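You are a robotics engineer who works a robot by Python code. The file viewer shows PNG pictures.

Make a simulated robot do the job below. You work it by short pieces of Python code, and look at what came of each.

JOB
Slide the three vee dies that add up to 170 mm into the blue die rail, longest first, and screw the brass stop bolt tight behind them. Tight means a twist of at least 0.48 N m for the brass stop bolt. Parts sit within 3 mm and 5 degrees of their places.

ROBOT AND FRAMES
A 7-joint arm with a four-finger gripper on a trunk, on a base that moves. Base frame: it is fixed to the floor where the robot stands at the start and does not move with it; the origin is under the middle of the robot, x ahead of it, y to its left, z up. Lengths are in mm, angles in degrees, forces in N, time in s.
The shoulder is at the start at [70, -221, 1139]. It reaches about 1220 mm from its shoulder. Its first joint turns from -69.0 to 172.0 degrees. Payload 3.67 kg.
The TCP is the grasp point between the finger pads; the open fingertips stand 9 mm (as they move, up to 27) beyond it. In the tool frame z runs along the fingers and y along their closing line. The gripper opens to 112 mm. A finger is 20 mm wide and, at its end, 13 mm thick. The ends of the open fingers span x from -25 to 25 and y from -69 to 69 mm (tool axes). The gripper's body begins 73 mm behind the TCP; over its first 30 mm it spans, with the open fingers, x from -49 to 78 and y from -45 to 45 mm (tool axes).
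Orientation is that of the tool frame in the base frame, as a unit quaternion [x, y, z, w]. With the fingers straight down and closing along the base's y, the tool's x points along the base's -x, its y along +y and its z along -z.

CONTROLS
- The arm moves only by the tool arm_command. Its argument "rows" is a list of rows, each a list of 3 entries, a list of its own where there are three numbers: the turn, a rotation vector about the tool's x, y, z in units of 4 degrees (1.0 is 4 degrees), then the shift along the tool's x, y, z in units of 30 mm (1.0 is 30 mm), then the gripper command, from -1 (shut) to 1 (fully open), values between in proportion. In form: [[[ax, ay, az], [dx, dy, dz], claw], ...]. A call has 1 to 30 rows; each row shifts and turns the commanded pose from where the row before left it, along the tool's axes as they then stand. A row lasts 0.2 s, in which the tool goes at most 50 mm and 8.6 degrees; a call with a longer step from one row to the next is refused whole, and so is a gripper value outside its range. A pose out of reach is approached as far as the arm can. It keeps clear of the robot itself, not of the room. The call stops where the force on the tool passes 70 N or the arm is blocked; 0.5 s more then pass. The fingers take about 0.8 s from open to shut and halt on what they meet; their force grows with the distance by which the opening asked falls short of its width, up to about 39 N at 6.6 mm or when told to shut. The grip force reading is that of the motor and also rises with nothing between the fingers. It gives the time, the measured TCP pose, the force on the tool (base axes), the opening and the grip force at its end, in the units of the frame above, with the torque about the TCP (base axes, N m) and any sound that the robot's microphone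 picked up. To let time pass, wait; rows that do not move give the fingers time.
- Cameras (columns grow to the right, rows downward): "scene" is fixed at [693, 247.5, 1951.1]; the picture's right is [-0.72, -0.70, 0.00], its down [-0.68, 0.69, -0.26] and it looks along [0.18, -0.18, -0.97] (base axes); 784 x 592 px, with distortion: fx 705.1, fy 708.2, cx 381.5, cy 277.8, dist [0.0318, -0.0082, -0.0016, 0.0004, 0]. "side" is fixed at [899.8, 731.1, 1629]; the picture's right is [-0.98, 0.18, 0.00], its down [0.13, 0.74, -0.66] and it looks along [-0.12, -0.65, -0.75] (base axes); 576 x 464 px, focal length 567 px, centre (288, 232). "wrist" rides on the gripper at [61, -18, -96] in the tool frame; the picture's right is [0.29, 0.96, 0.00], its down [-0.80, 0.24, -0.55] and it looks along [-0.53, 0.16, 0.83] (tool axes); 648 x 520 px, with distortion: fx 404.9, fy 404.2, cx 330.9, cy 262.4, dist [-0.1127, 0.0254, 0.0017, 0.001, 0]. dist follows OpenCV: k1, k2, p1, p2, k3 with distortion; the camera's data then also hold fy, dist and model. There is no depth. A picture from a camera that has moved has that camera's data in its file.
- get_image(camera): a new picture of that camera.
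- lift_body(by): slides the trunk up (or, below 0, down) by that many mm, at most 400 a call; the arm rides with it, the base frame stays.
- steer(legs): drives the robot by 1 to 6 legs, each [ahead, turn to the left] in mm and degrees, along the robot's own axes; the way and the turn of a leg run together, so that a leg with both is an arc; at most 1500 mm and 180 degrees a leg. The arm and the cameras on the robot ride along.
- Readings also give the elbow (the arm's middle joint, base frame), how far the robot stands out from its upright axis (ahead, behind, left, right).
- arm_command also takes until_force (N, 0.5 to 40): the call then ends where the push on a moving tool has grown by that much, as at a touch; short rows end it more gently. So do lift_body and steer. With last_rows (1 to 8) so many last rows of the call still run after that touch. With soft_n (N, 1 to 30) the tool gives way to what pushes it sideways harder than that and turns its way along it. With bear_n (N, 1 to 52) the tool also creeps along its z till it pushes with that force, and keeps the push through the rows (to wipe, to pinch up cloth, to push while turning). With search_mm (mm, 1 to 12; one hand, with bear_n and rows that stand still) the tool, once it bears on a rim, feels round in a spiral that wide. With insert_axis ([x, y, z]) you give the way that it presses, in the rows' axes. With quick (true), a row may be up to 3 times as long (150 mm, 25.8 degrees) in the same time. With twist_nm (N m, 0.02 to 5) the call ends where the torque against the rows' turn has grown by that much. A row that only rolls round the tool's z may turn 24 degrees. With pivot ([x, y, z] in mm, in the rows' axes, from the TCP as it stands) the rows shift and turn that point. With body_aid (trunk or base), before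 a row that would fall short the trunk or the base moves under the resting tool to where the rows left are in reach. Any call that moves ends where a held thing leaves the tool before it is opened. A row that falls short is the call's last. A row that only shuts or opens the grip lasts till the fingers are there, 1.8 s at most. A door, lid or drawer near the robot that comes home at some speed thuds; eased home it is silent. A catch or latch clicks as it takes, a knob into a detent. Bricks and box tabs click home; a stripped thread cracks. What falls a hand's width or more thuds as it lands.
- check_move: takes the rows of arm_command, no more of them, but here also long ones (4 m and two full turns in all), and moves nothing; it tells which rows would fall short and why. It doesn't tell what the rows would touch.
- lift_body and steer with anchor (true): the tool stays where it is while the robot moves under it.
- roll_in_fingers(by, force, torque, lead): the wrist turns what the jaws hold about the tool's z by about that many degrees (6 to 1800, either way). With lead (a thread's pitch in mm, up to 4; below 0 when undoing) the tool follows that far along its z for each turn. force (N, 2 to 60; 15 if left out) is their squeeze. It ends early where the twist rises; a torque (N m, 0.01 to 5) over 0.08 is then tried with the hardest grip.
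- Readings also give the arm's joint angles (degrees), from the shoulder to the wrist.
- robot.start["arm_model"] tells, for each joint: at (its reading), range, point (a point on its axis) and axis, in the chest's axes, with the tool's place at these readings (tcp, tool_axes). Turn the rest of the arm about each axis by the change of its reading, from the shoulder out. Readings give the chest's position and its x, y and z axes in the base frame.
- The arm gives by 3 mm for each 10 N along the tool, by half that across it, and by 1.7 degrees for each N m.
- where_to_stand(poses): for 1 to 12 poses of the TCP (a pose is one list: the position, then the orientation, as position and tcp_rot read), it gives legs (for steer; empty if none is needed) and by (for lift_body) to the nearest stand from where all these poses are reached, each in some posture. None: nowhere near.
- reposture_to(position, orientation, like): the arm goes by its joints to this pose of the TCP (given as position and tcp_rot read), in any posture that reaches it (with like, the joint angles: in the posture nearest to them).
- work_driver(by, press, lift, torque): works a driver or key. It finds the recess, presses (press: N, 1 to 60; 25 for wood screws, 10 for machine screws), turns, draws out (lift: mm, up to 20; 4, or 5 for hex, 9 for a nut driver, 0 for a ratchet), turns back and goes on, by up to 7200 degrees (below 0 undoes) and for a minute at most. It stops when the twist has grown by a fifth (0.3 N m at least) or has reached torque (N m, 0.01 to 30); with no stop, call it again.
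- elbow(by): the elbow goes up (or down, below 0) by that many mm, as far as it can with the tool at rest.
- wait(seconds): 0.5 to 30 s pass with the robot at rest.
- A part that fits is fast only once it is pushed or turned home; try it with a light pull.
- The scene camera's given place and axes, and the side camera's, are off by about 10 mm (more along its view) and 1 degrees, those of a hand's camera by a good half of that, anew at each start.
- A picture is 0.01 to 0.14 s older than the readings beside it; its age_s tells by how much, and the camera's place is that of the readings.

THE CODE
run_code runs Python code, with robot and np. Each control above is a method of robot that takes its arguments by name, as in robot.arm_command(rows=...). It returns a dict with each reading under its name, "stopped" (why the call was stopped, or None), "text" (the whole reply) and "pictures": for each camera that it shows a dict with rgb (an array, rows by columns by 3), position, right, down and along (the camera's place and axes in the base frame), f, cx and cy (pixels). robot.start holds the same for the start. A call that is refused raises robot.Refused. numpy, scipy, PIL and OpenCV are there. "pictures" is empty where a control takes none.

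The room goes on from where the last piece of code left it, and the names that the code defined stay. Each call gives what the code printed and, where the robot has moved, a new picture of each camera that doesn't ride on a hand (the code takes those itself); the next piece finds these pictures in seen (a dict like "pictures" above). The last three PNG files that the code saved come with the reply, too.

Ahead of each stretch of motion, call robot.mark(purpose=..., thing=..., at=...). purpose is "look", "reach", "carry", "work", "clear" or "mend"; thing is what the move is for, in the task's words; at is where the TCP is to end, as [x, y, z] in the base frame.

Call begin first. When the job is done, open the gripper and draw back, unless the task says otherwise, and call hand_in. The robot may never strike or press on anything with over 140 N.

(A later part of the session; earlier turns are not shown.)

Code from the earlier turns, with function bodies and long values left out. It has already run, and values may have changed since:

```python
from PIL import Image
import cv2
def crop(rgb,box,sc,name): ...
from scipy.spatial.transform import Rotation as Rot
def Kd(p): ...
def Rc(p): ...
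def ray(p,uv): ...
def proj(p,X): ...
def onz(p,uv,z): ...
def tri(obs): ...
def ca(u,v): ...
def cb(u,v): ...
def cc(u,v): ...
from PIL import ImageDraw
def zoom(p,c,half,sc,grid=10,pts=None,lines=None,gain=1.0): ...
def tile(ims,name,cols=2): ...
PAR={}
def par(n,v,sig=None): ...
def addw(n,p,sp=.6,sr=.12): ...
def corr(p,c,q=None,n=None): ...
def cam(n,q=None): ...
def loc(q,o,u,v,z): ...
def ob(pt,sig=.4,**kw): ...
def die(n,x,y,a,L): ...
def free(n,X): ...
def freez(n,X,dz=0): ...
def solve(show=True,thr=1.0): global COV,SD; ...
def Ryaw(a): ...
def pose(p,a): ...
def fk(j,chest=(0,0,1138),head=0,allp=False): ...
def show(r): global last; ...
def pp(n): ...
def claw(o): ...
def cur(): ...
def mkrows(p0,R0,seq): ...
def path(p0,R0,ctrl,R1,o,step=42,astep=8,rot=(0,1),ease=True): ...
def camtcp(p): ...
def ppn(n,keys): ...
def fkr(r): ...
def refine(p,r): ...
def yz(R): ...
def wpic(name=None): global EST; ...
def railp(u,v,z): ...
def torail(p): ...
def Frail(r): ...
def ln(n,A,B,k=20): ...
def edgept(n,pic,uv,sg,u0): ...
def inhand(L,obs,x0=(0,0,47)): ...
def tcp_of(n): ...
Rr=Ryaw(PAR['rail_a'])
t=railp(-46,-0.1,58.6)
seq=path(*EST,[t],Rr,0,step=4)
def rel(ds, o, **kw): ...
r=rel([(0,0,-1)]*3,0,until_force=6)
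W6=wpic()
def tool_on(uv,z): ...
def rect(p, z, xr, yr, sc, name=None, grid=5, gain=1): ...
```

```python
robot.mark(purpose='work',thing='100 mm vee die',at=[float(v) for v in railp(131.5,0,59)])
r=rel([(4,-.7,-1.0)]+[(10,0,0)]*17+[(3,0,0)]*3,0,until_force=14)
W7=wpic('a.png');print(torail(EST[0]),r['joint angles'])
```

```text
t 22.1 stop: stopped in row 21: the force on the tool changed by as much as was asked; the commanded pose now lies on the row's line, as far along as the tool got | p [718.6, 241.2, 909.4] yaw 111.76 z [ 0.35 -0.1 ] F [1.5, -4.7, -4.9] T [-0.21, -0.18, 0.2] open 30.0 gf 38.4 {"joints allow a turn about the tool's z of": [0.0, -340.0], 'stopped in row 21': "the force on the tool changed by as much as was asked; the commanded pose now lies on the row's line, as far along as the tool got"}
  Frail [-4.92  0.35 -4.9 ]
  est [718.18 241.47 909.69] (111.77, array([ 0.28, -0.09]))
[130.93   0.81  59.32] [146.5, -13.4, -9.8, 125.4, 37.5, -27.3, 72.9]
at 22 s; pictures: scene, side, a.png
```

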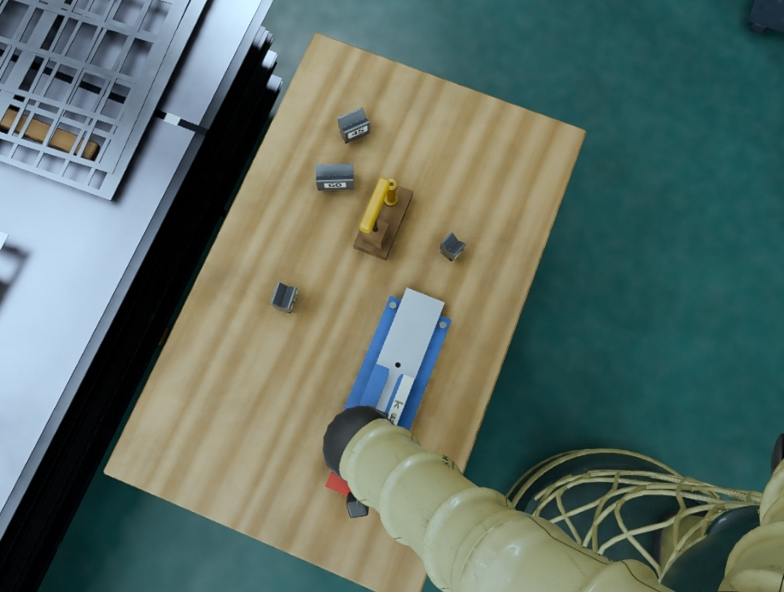

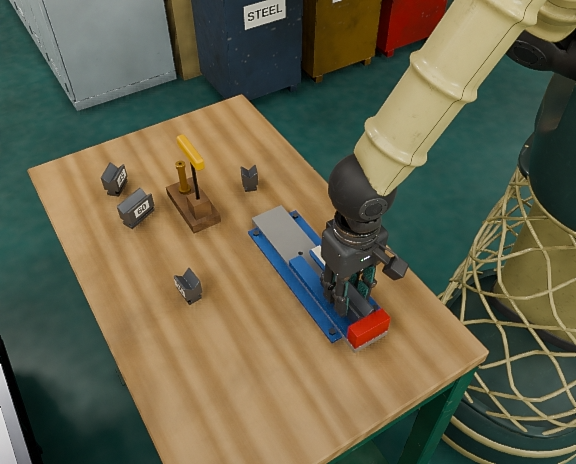

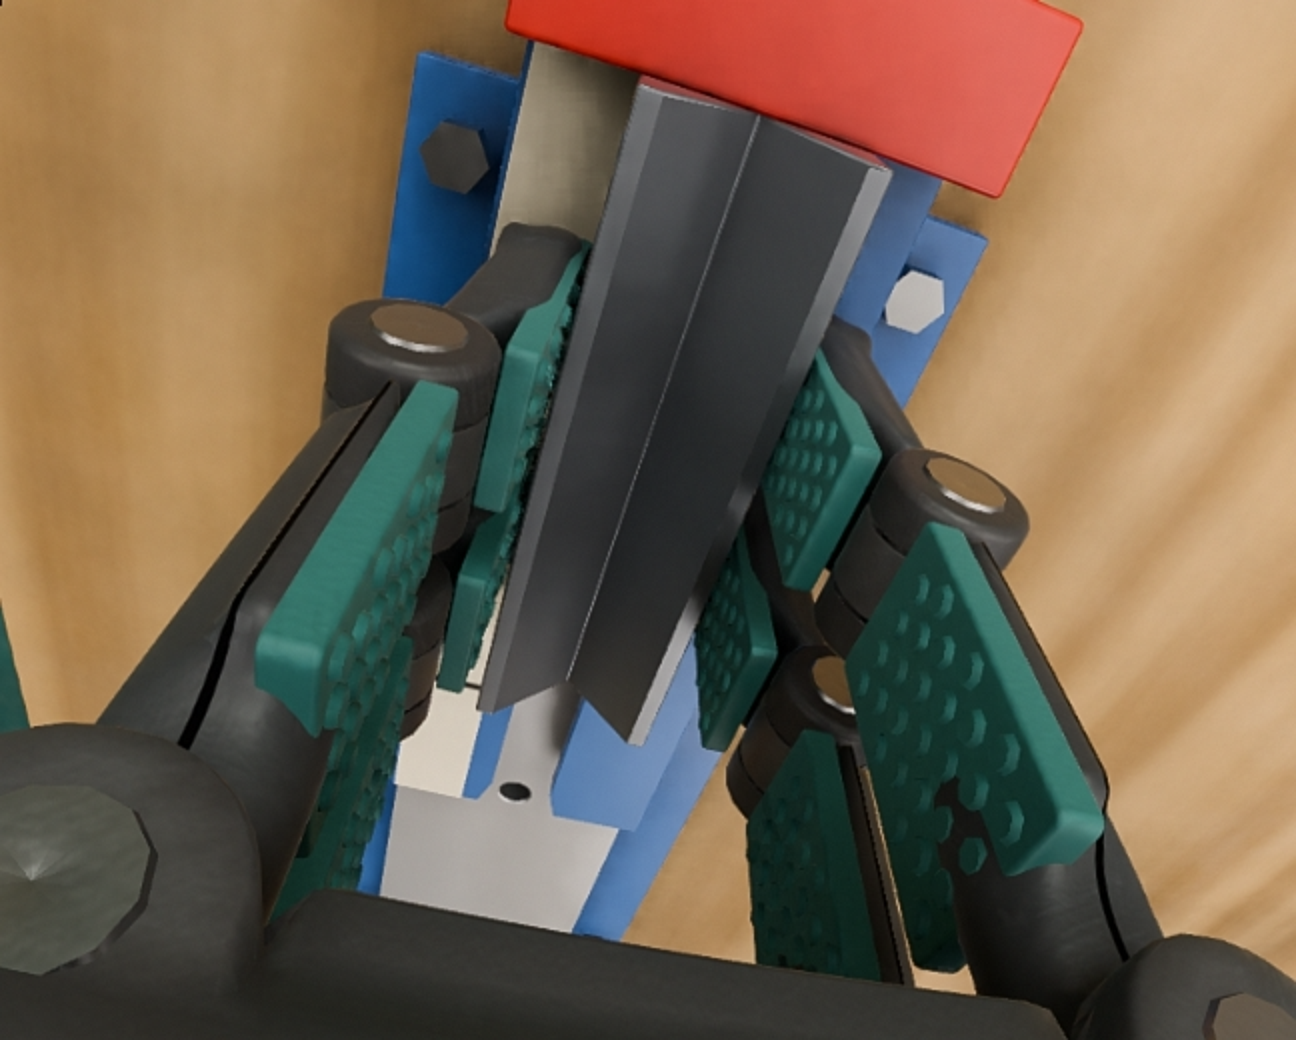

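```python
addw('W7',W7,.45)
ks=['redIA','redIB','redOA','b2A','b2B','hole','lipA']
tile([zoom(W7,c,24,7,pts=ppn('W7',ks)) for c in ppn('W7',ks)],'a.png',4)
g=loc(PAR,'d45',-6,0,47);Rg=Ryaw(PAR['d45_a'])
p0=EST[0]
seq=[(p0,EST[1],56)]+path(*EST,[p0+[0,0,70],p0+[20,-20,225],g+[-20,20,245],g+[0,0,140],g+[0,0,75]],Rg,56,step=45,rot=(.15,.85))
rows=mkrows(*EST,seq)
for p,R,o in seq: print(p,round(np.linalg.norm(p[:2]-[933,-3])))
print(robot.check_move(rows=rows)['text'])
```

```text
[718.18 241.47 909.69] 325
[718.43 241.22 931.86] 325
[720.32 239.33 976.1 ] 322
[ 723.93  235.72 1020.13] 317
[ 729.34  230.32 1063.77] 310
[ 748.75  211.27 1097.71] 283
[ 777.34  183.31 1116.52] 243
[ 808.08  153.28 1127.25] 200
[ 839.47  122.63 1133.53] 157
[ 871.09   91.76 1137.01] 113
[ 902.79   60.82 1138.53] 71
[ 934.51   29.85 1138.73] 33
[ 966.22   -1.1  1137.58] 33
[ 997.85  -31.99 1134.47] 71
[1029.22  -62.64 1128.1 ] 113
[1059.39  -92.14 1114.92] 155
[1078.59 -111.03 1082.26] 181
[1084.31 -116.75 1038.69] 189
[1086.9  -119.35  994.53] 193
[1087.21 -119.65  972.37] 193
every row is in reach
at 22 s; pictures: scene, side, a.png
```

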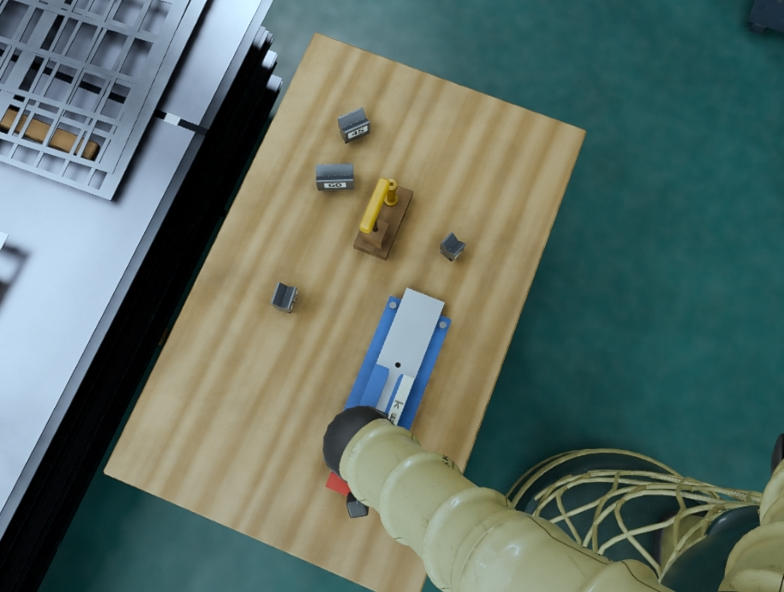

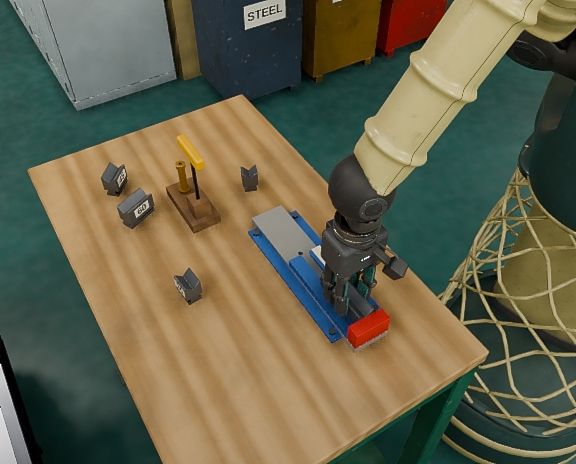

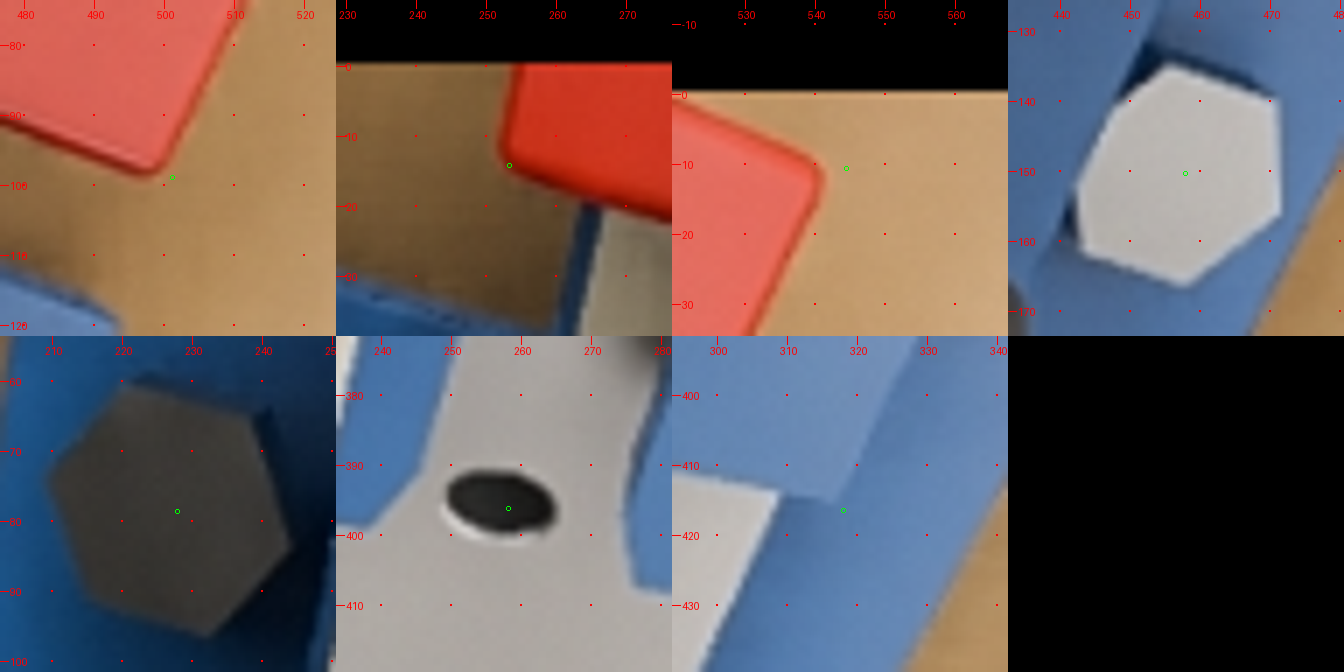

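```python
for k,v in dict(redIA=(499.3,99.6),redIB=(251.3,14.6),redOA=(542.3,9.8),b2A=(457.2,150.6),b2B=(226.8,78.5),hole=(256.8,395.8),lipA=(316.8,415.3)).items(): ob(k,W7=v,sig=.6)
solve(False)
g=loc(PAR,'d45',-6,0,47);Rg=Ryaw(PAR['d45_a']);print(g,PAR['d45_a'],PAR['rail_a'],PAR['zt'],PAR['hp'])
robot.mark(purpose='clear',thing='100 mm vee die',at=[float(v) for v in p0])
r=robot.arm_command(rows=mkrows(*EST,[(p0,EST[1],56)]));show(r)
robot.mark(purpose='reach',thing='45 mm vee die',at=[float(v) for v in g])
seq=path(*EST,[p0+[0,0,60],p0+[30,-30,190],g+[-20,20,225],g+[0,0,130],g+[0,0,70]],Rg,56,step=45,rot=(.15,.85))
r=robot.arm_command(rows=mkrows(*EST,seq));show(r);print(r['joint angles'],r['chest position'])
W8=wpic('a.png');addw('W8',W8,.45)
k45=['d45pp','d45pm','d45mp','d45mm']
tile([zoom(W8,ppn('W8',k45).mean(0),80,6,pts=ppn('W8',k45))],'b.png',1)
```

```text
rms px 0.29
   d25pp D [ 1.02 -0.68]
   fa T [-0.36 -1.  ]
   fd2 T [ 0.76 -1.11]
   lipAb W4 [ 0.16 -1.06]
[1087.14 -119.72  897.43] 69.36100116304465 111.83265553762479 850.4314553530834 11.711761371935216
t 24.0 stop: None | p [717.9, 240.1, 909.0] yaw 111.76 z [ 0.35 -0.1 ] F [0.7, 0.1, 0.6] T [0.0, -0.02, 0.02] open 55.7 gf 0.1 {'mean force': [0.17, -0.51, -0.62], "joints allow a turn about the tool's z of": [0.0, -340.0]}
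t 28.6 stop: None | p [1088.5, -118.9, 964.8] yaw 69.48 z [0.03 0.16] F [-0.2, 0.3, 0.2] T [-0.04, -0.01, -0.01] open 56.1 gf 0.1 {"joints allow a turn about the tool's z of": [100.0, -320.0]}
[134.3, 18.9, -43.8, 85.5, 25.2, -51.7, 90.6] [110.4, 39.5, 1140.0]
  est [1088.59 -119.56  965.46] (69.44, array([0.1 , 0.21]))
at 29 s; pictures: scene, side, a.png, b.png
```

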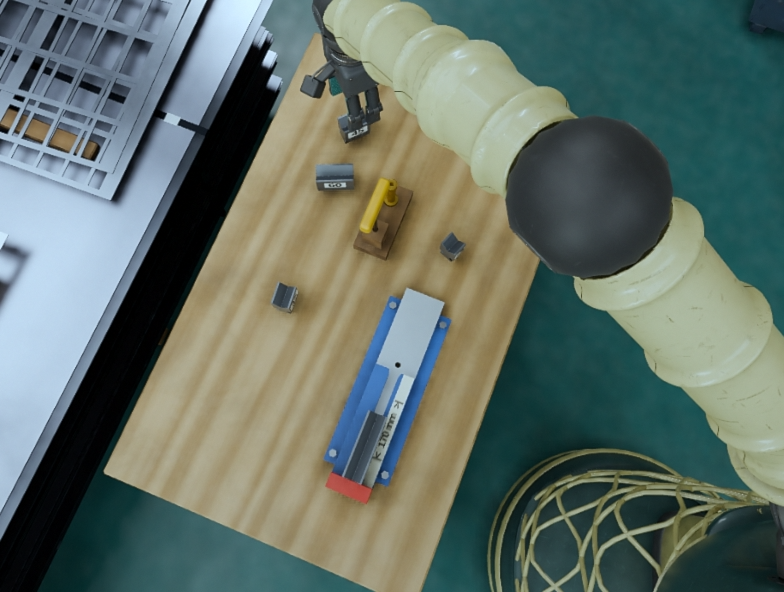

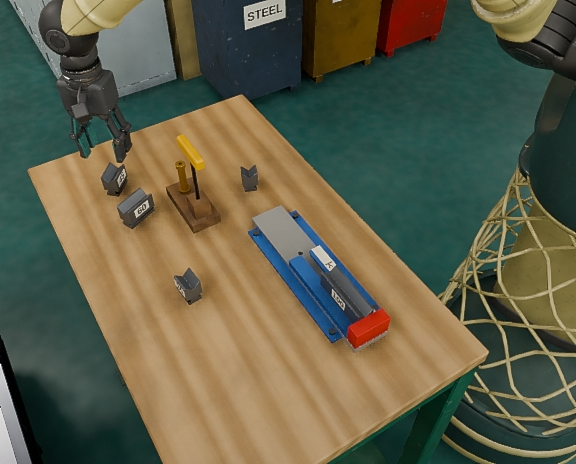

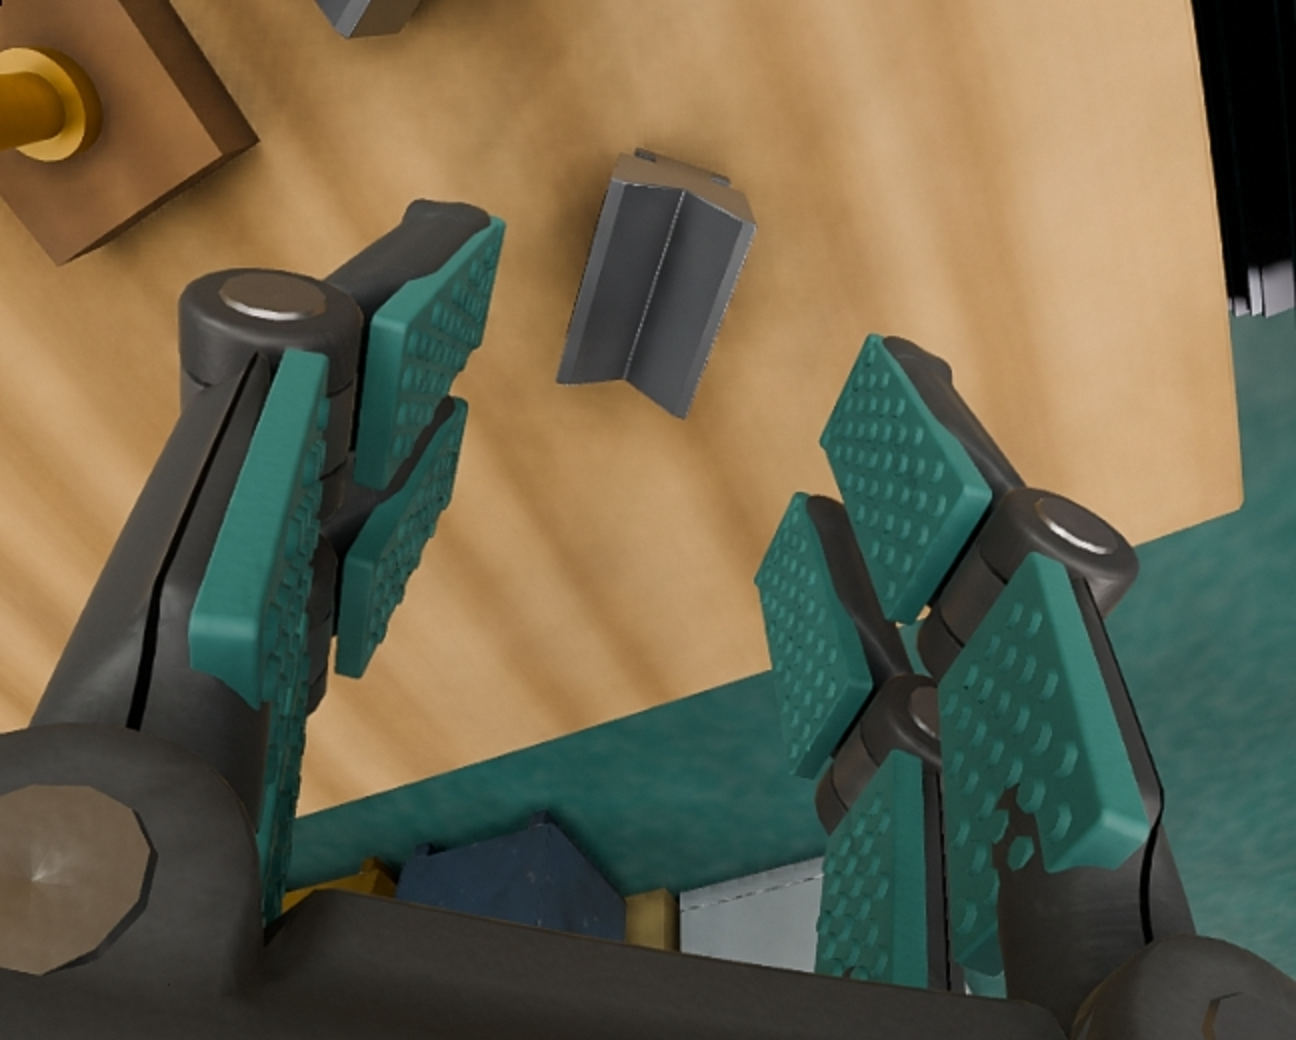

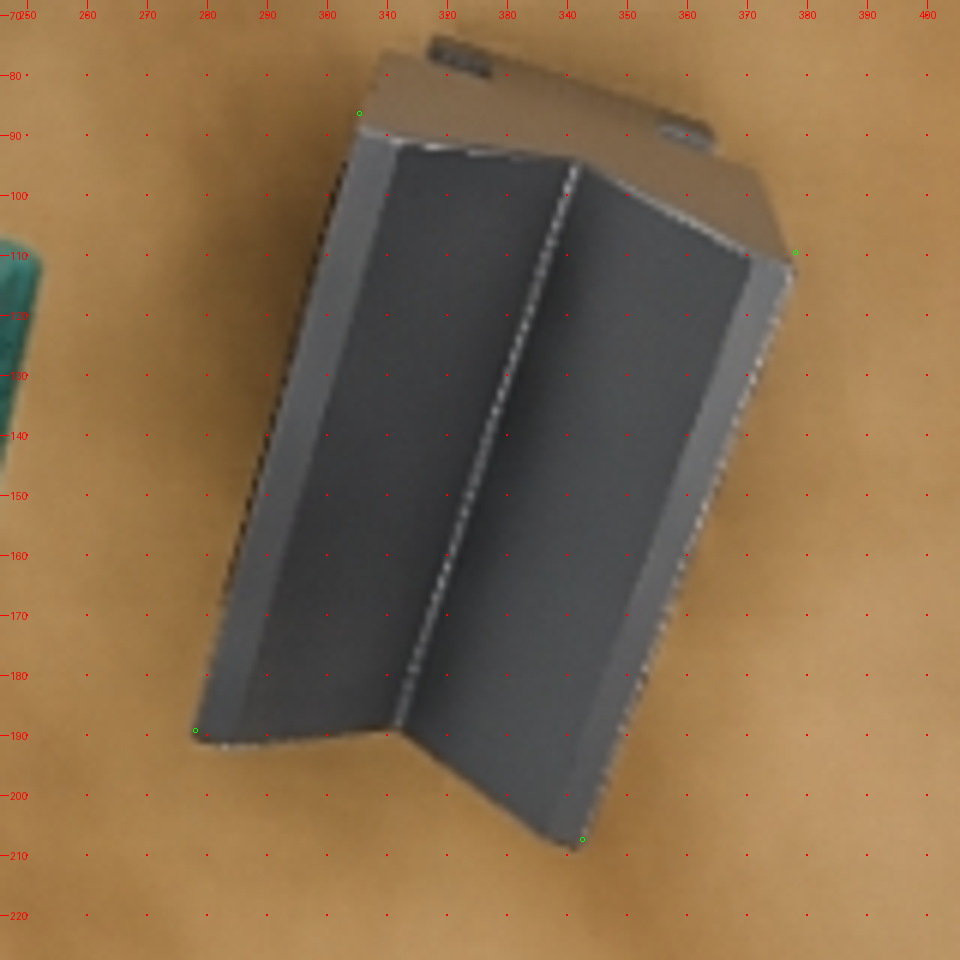

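```python
for k,v in dict(d45pp=(305.2,88.8),d45pm=(378.2,112.2),d45mp=(277.2,191),d45mm=(342.3,209.7),d45ppb=(317.8,72.8),d45pmb=(364,87.8)).items(): ob(k,W8=v,sig=.6)
solve(False)
T,R=tcp_of('W8');print(T,yz(R))
g=loc(PAR,'d45',-6,0,47);Rg=Ryaw(PAR['d45_a']);print(g,PAR['d45_a'])
E=(T,Rot.from_matrix(R))
seq=path(*E,[g+[0,0,35],g],Rg,56,step=26)+[(g,Rg,0)]
r=robot.arm_command(rows=mkrows(*E,seq));show(r)
W9=wpic('a.png')
tile([zoom(W9,(335,225),100,5)],'b.png',1)
```

```text
rms px 0.29
   d25pp D [ 1.02 -0.7 ]
   fa T [-0.43 -0.92]
   fd2 T [ 0.8  -1.09]
   lipAb W4 [ 0.19 -1.07]
[1088.78 -119.14  965.07] (69.47, array([0.12, 0.29]))
[1086.99 -120.15  897.79] 69.17275017471573
t 30.3 stop: None | p [1087.6, -120.7, 897.9] yaw 68.90 z [-0.29  0.22] F [-0.1, 0.5, -0.8] T [-0.01, 0.02, -0.05] open 30.0 gf 38.9 {"joints allow a turn about the tool's z of": [100.0, -320.0]}
  est [1086.38 -121.33  898.32] (68.88, array([-0.21,  0.27]))
at 30 s; pictures: scene, side, a.png, b.png
```

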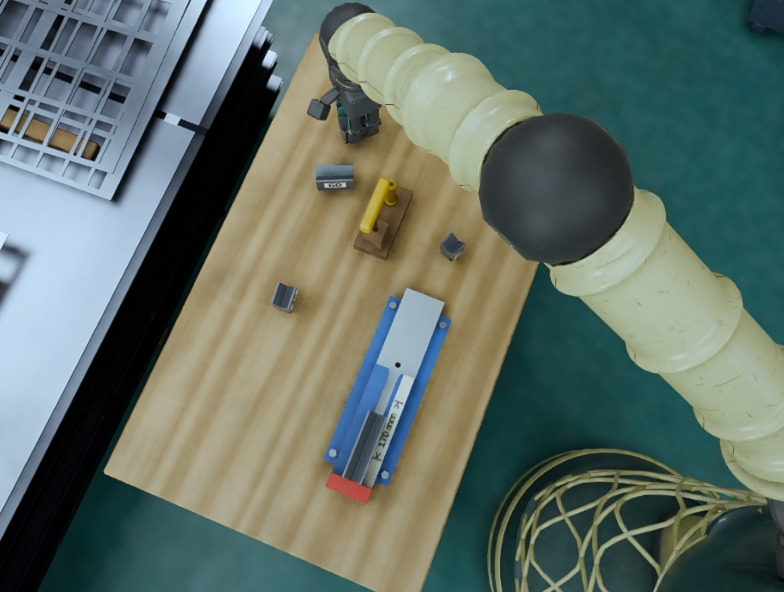

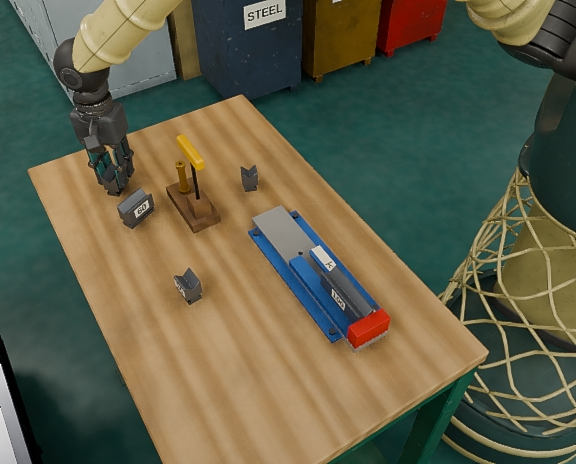

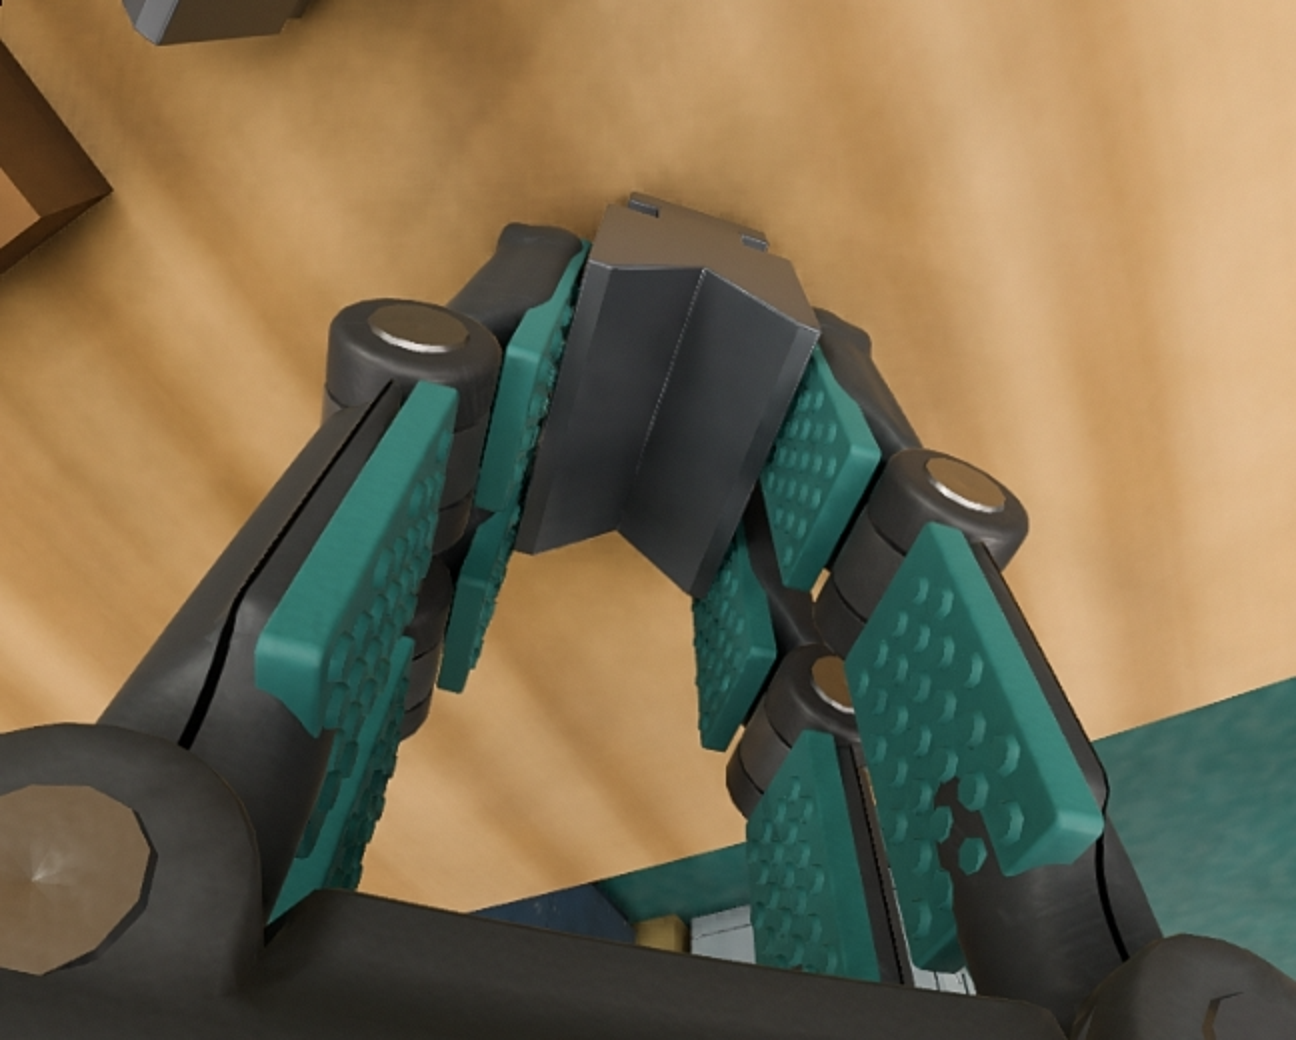

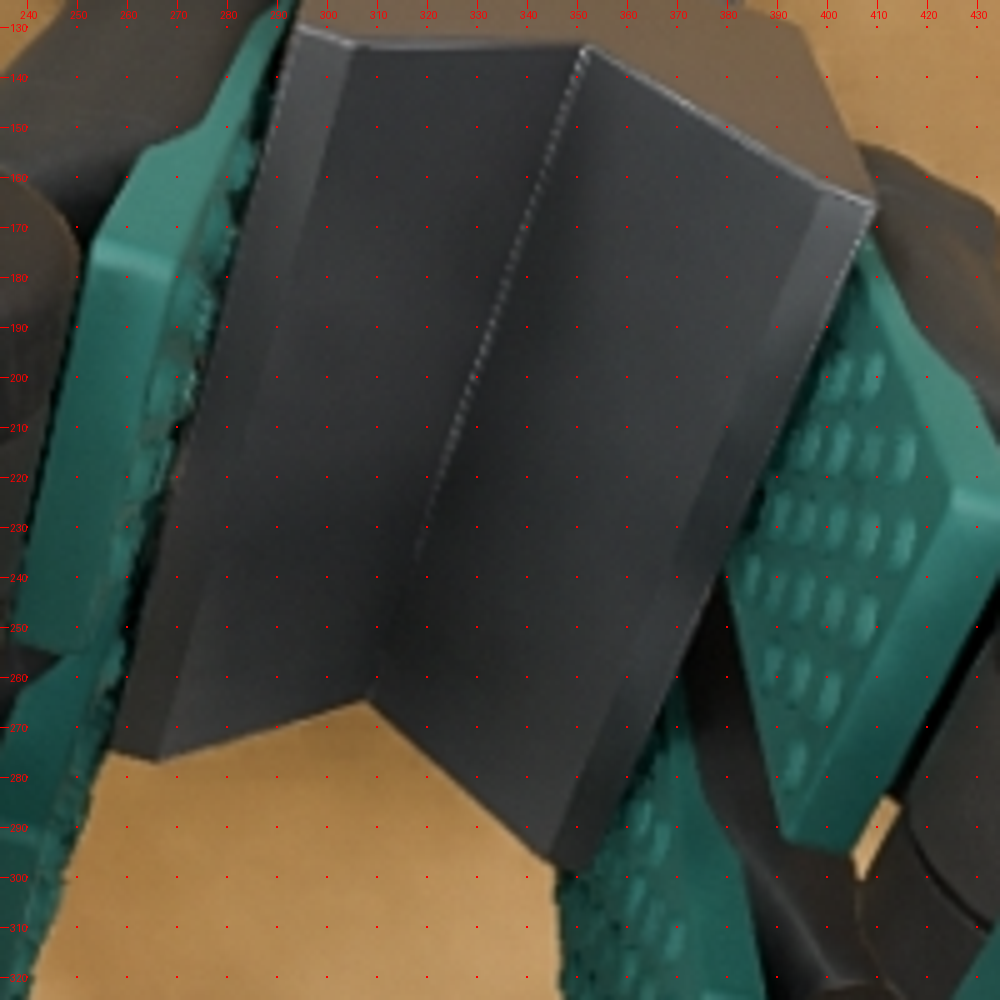

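```python
ih=inhand(45,dict(pp=(294,130),pm=(410,166),mp=(256,274.6),mm=(351.5,300.5),ppb=(316.5,95.5),pmb=(382,115.5)))
p0=EST[0];Rr=Ryaw(PAR['rail_a']);t=railp(-28,0,PAR['hp']+ih[2]+5)
seq=path(*EST,[p0+[0,0,70],p0+[0,0,215],t+[15,-10,200],t+[0,0,60],t],Rr,0,step=44,rot=(.15,.85))
for p,R,o in seq: print(p,round(np.linalg.norm(p[:2]-[933,-3])))
ck=robot.check_move(rows=mkrows(*EST,seq))['text'];print(ck)
assert all(p[2]-48>1045 for p,_,_ in seq if np.linalg.norm(p[:2]-[933,-3])<105) and ck.startswith('every')
robot.mark(purpose='carry',thing='45 mm vee die',at=[float(v) for v in t-[0,0,5]])
r=robot.arm_command(rows=mkrows(*EST,seq));show(r);print(r['joint angles'])
W10=wpic('a.png');print(torail(EST[0]))
rect(W10,torail(EST[0])[2]-PAR['hl'],(20,66),(-36,36),14,'b.png');
```

```text
in hand [ 7.23  0.12 48.01 -0.41  0.19  0.17] res [ 0.16 -0.14 -0.19 -0.08  0.25  0.8  -0.24 -0.78 -0.9  -0.74  0.91  1.01 -0.41  0.19  0.17]
[1086.38 -121.33  920.21] 194
[1086.38 -121.33  963.99] 194
[1086.38 -121.33 1007.77] 194
[1085.52 -120.73 1051.49] 193
[1064.88 -106.29 1085.84] 168
[1031.9   -83.22 1102.63] 127
[ 996.64  -58.56 1110.5 ] 84
[ 960.88  -33.54 1113.8 ] 41
[ 925.01   -8.45 1114.28] 10
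[ 889.17   16.61 1112.23] 48
[ 853.63   41.45 1106.33] 91
[ 819.38   65.36 1093.55] 133
[ 791.61   84.69 1066.71] 166
[ 783.19   90.44 1024.61] 177
[779.83  92.68 981.02] 181
[778.01  93.89 937.29] 183
[777.77  94.05 915.4 ] 183
every row is in reach
t 34.3 stop: None | p [775.6, 93.0, 913.9] yaw 111.92 z [-0.22 -0.13] F [0.0, -0.6, -3.8] T [-0.02, 0.0, 0.03] open 30.0 gf 39.1 {"joints allow a turn about the tool's z of": [90.0, -320.0]}
[148.3, 1.6, -21.0, 128.3, 24.2, -23.5, 66.7]
  est [775.4   93.21 914.57] (111.87, array([-0.29, -0.21]))
[-27.9    2.51  63.78]
at 34 s; pictures: scene, side, a.png, b.png
```

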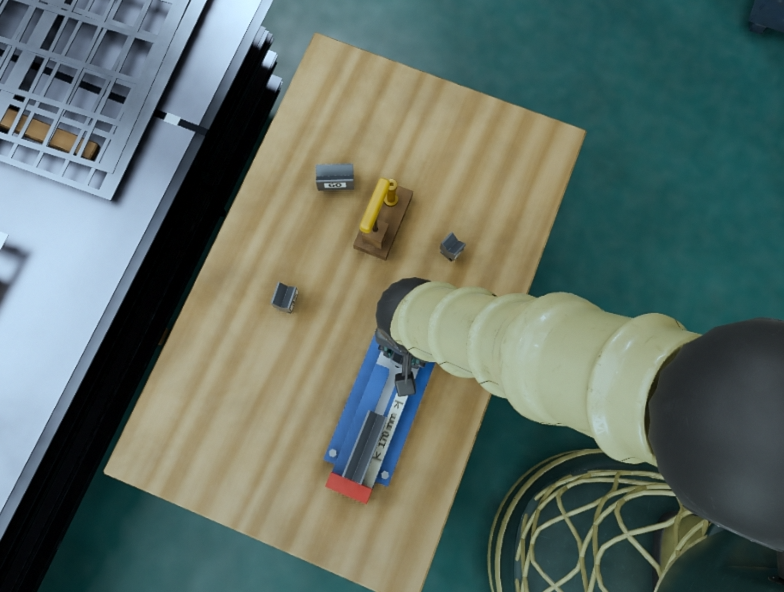

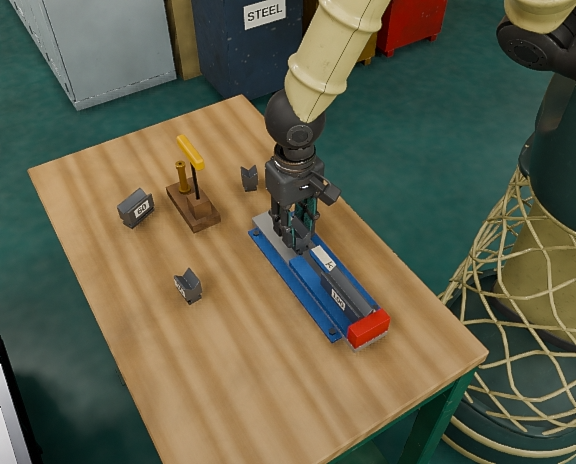

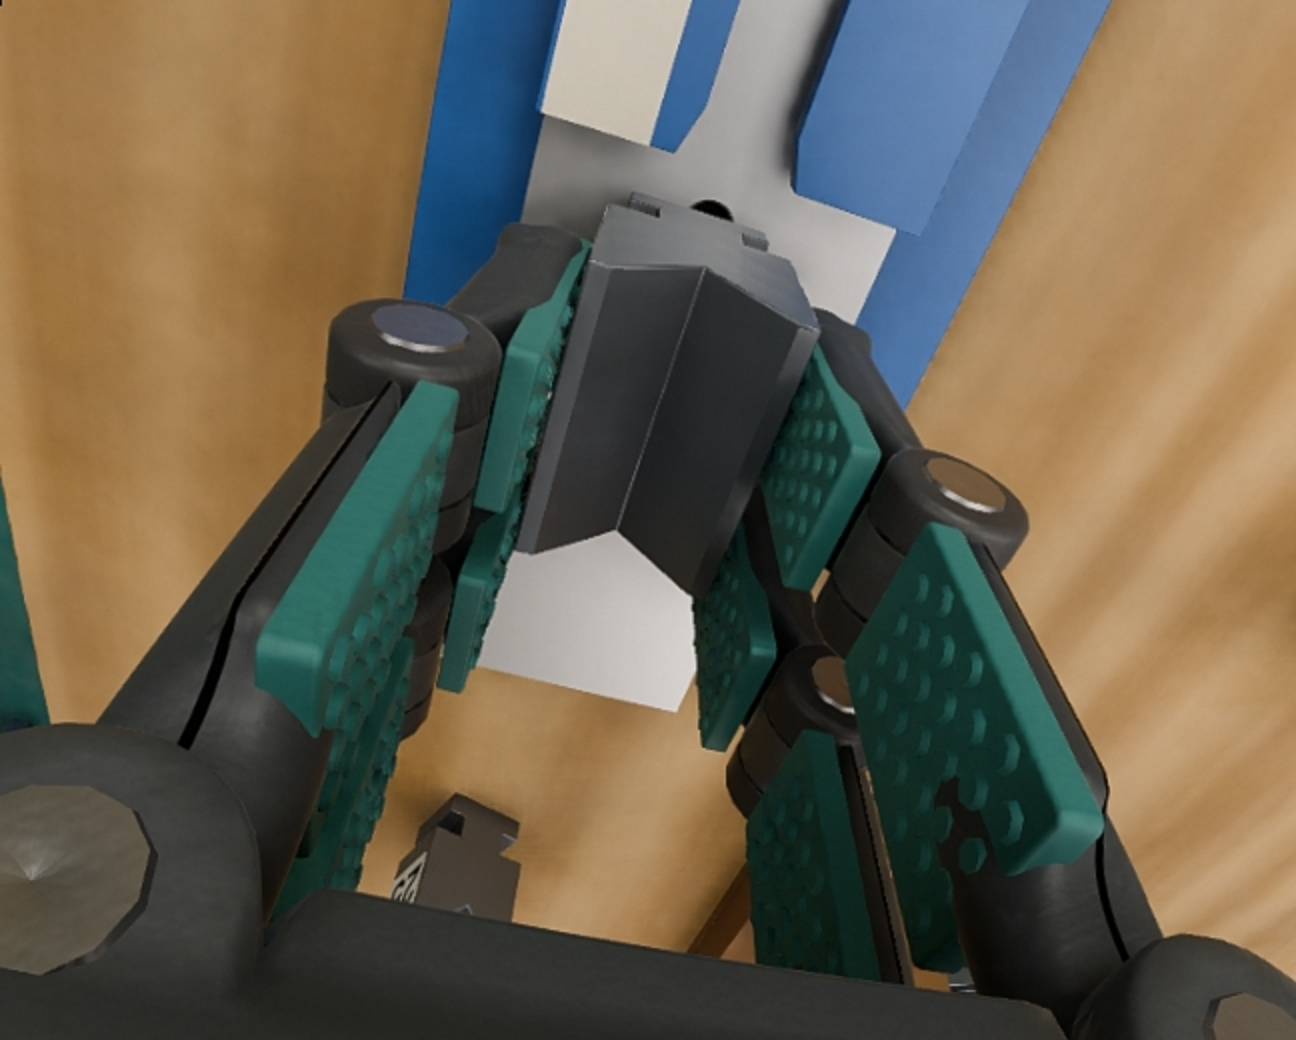

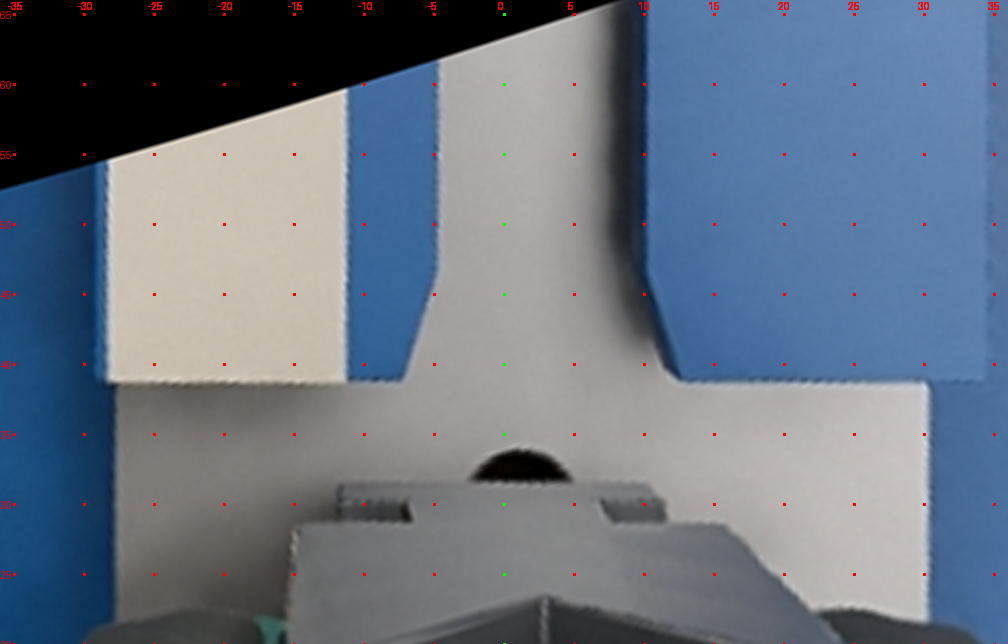

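```python
u,v,z=torail(EST[0])
seq=[(railp(u+1,v-1.4,z-1.5),Rr,0),(railp(u+2,v-2.6,z-3),Rr,0)]+[(railp(u+2,v-2.6,z-3-k),Rr,0) for k in (1.2,2.4,3.6)]
r=robot.arm_command(rows=mkrows(*EST,seq),until_force=6);show(r);print(Frail(r))
W11=wpic();print(torail(EST[0]))
rect(W11,48-13,(20,66),(-36,36),14,'b.png');
```

```text
t 36.0 stop: stopped in row 5: the force on the tool changed by as much as was asked; the commanded pose now lies on the row's line, as far along as the tool got | p [778.7, 95.0, 911.0] yaw 111.86 z [0.06 0.09] F [0.5, 0.0, -2.1] T [0.01, 0.02, 0.01] open 30.0 gf 38.9 {"joints allow a turn about the tool's z of": [90.0, -320.0], 'stopped in row 5': "the force on the tool changed by as much as was asked; the commanded pose now lies on the row's line, as far along as the tool got"}
[-0.19 -0.46 -2.1 ]
  est [778.52  95.33 911.24] (111.93, array([0.05, 0.16]))
[-27.09  -1.17  60.45]
at 36 s; pictures: scene, side, b.png
```

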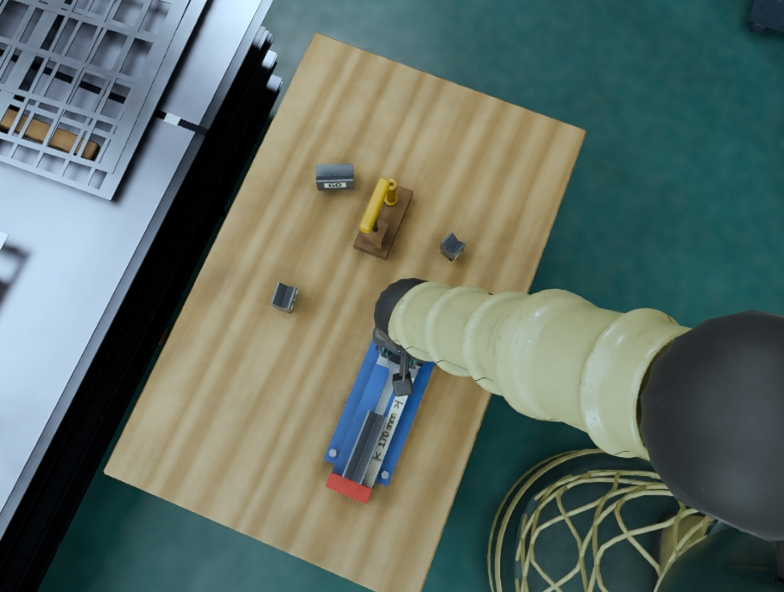

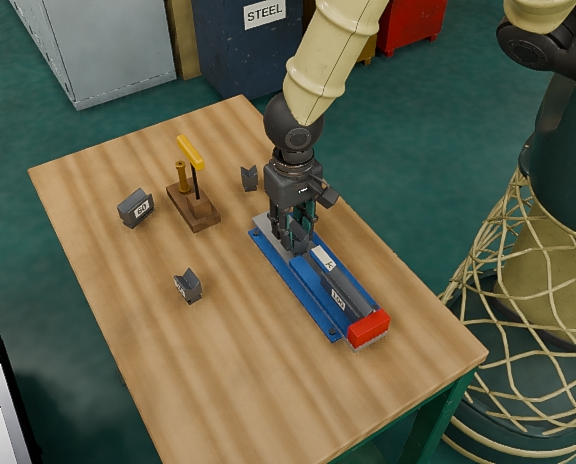

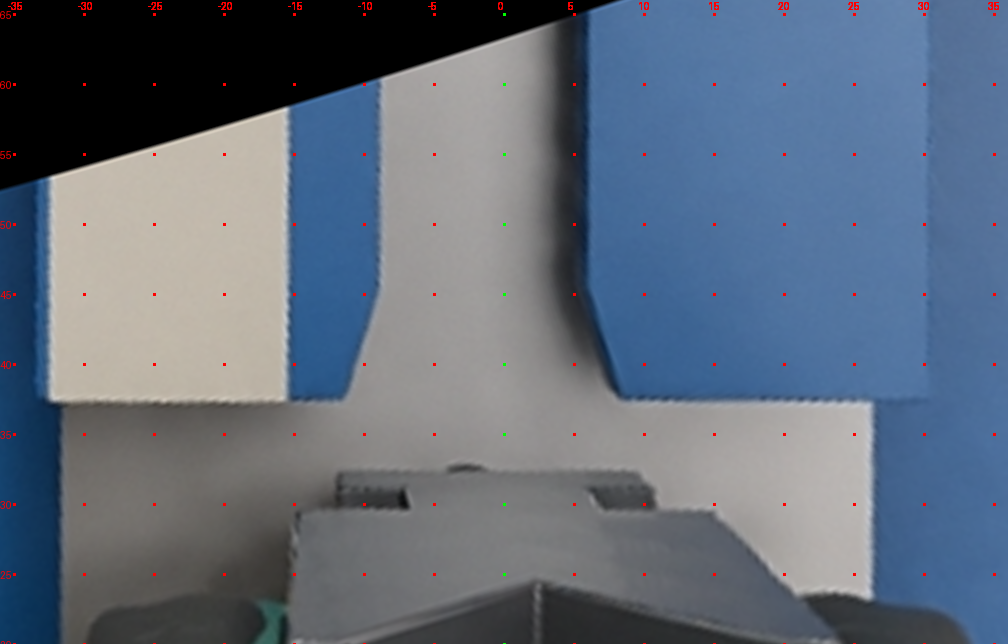

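```python
robot.mark(purpose='work',thing='45 mm vee die',at=[float(v) for v in railp(51.5,0,60)])
r=rel([(4,1.0,-.8)]+[(10,0,0)]*7+[(3,0,0)]*3,0,until_force=14)
W12=wpic('a.png');print(torail(EST[0]),r['joint angles'])
```

```text
t 40.4 stop: stopped in row 11: the force on the tool changed by as much as was asked; the commanded pose now lies on the row's line, as far along as the tool got | p [749.0, 166.7, 910.0] yaw 111.92 z [0. 0.] F [0.8, -3.5, 1.2] T [-0.03, 0.07, -0.07] open 30.0 gf 39.1 {"joints allow a turn about the tool's z of": [50.0, -330.0], 'stopped in row 11': "the force on the tool changed by as much as was asked; the commanded pose now lies on the row's line, as far along as the tool got"}
  Frail [-3.55  0.56  1.2 ]
  est [748.09 167.07 910.79] (111.83, array([-0.09,  0.15]))
[50.82  0.45 59.99] [147.2, -4.2, -14.3, 127.5, 28.6, -23.9, 71.7]
at 40 s; pictures: scene, side, a.png
```

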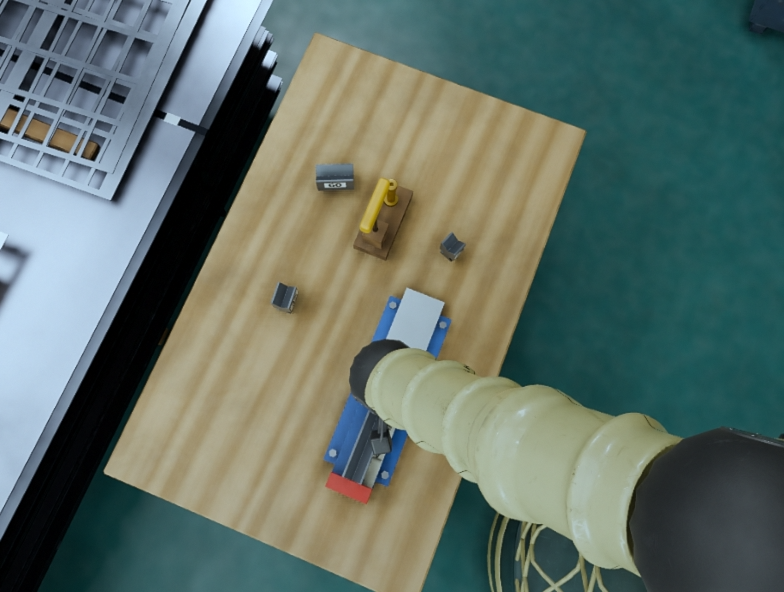

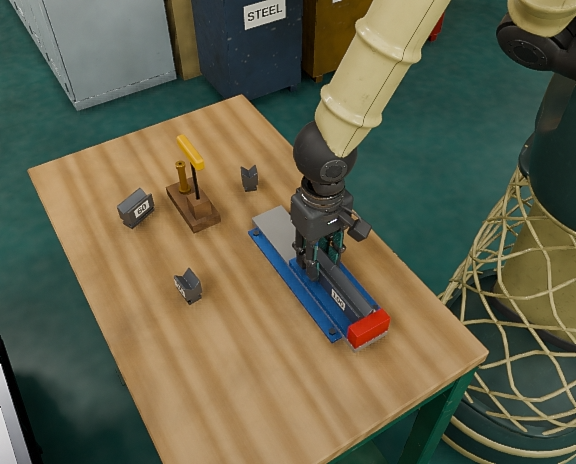

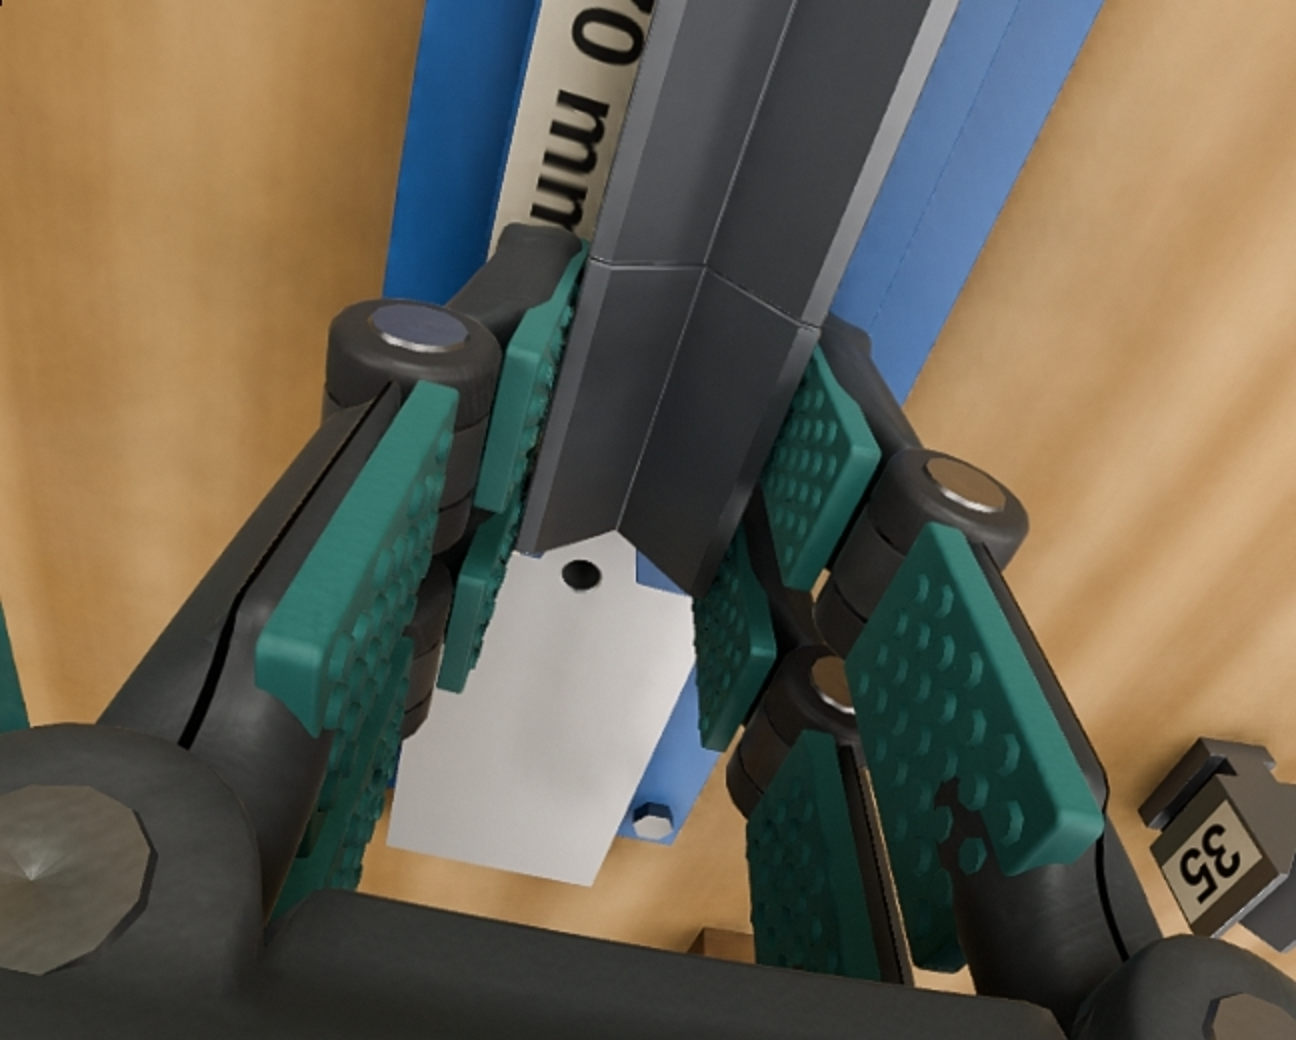

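```python
p0=EST[0];g=loc(PAR,'d25',-15,0,47);Rg=Ryaw(PAR['d25_a']);print(g)
robot.mark(purpose='clear',thing='45 mm vee die',at=[float(v) for v in p0])
r=robot.arm_command(rows=mkrows(*EST,[(p0,EST[1],54)]));show(r)
robot.mark(purpose='reach',thing='25 mm vee die',at=[float(v) for v in g])
seq=path(*EST,[p0+[0,0,40],p0+[0,0,85],g+[0,0,100],g+[0,0,55]],Rg,54,step=42,rot=(.2,.85))
r=robot.arm_command(rows=mkrows(*EST,seq));show(r);print(r['joint angles'],r['chest position'])
W13=wpic('a.png');addw('W13',W13,.45)
k25=['d25pp','d25pm','d25mp','d25mm','d25ppb','d25pmb']
tile([zoom(W13,ppn('W13',k25).mean(0),70,7,pts=ppn('W13',k25))],'b.png',1)
```

```text
[832.03 -87.81 897.79]
t 41.3 stop: None | p [749.4, 166.3, 909.8] yaw 111.86 z [0.06 0.09] F [0.6, -0.3, -0.4] T [-0.01, -0.03, 0.0] open 53.6 gf 0.1 {'mean force': [0.32, 0.16, -0.48], "joints allow a turn about the tool's z of": [50.0, -330.0]}
t 43.8 stop: None | p [834.0, -86.0, 953.3] yaw 90.00 z [ 0.41 -0.08] F [-0.1, 0.0, 0.0] T [-0.01, 0.04, 0.02] open 53.6 gf 0.0 {"joints allow a turn about the tool's z of": [140.0, -300.0]}
[152.2, 10.0, -40.9, 125.1, 22.7, -28.9, 69.1] [110.5, 39.3, 1141.0]
  est [834.32 -86.76 953.49] (90.09, array([ 0.45, -0.11]))
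at 44 s; pictures: scene, side, a.png, b.png
```

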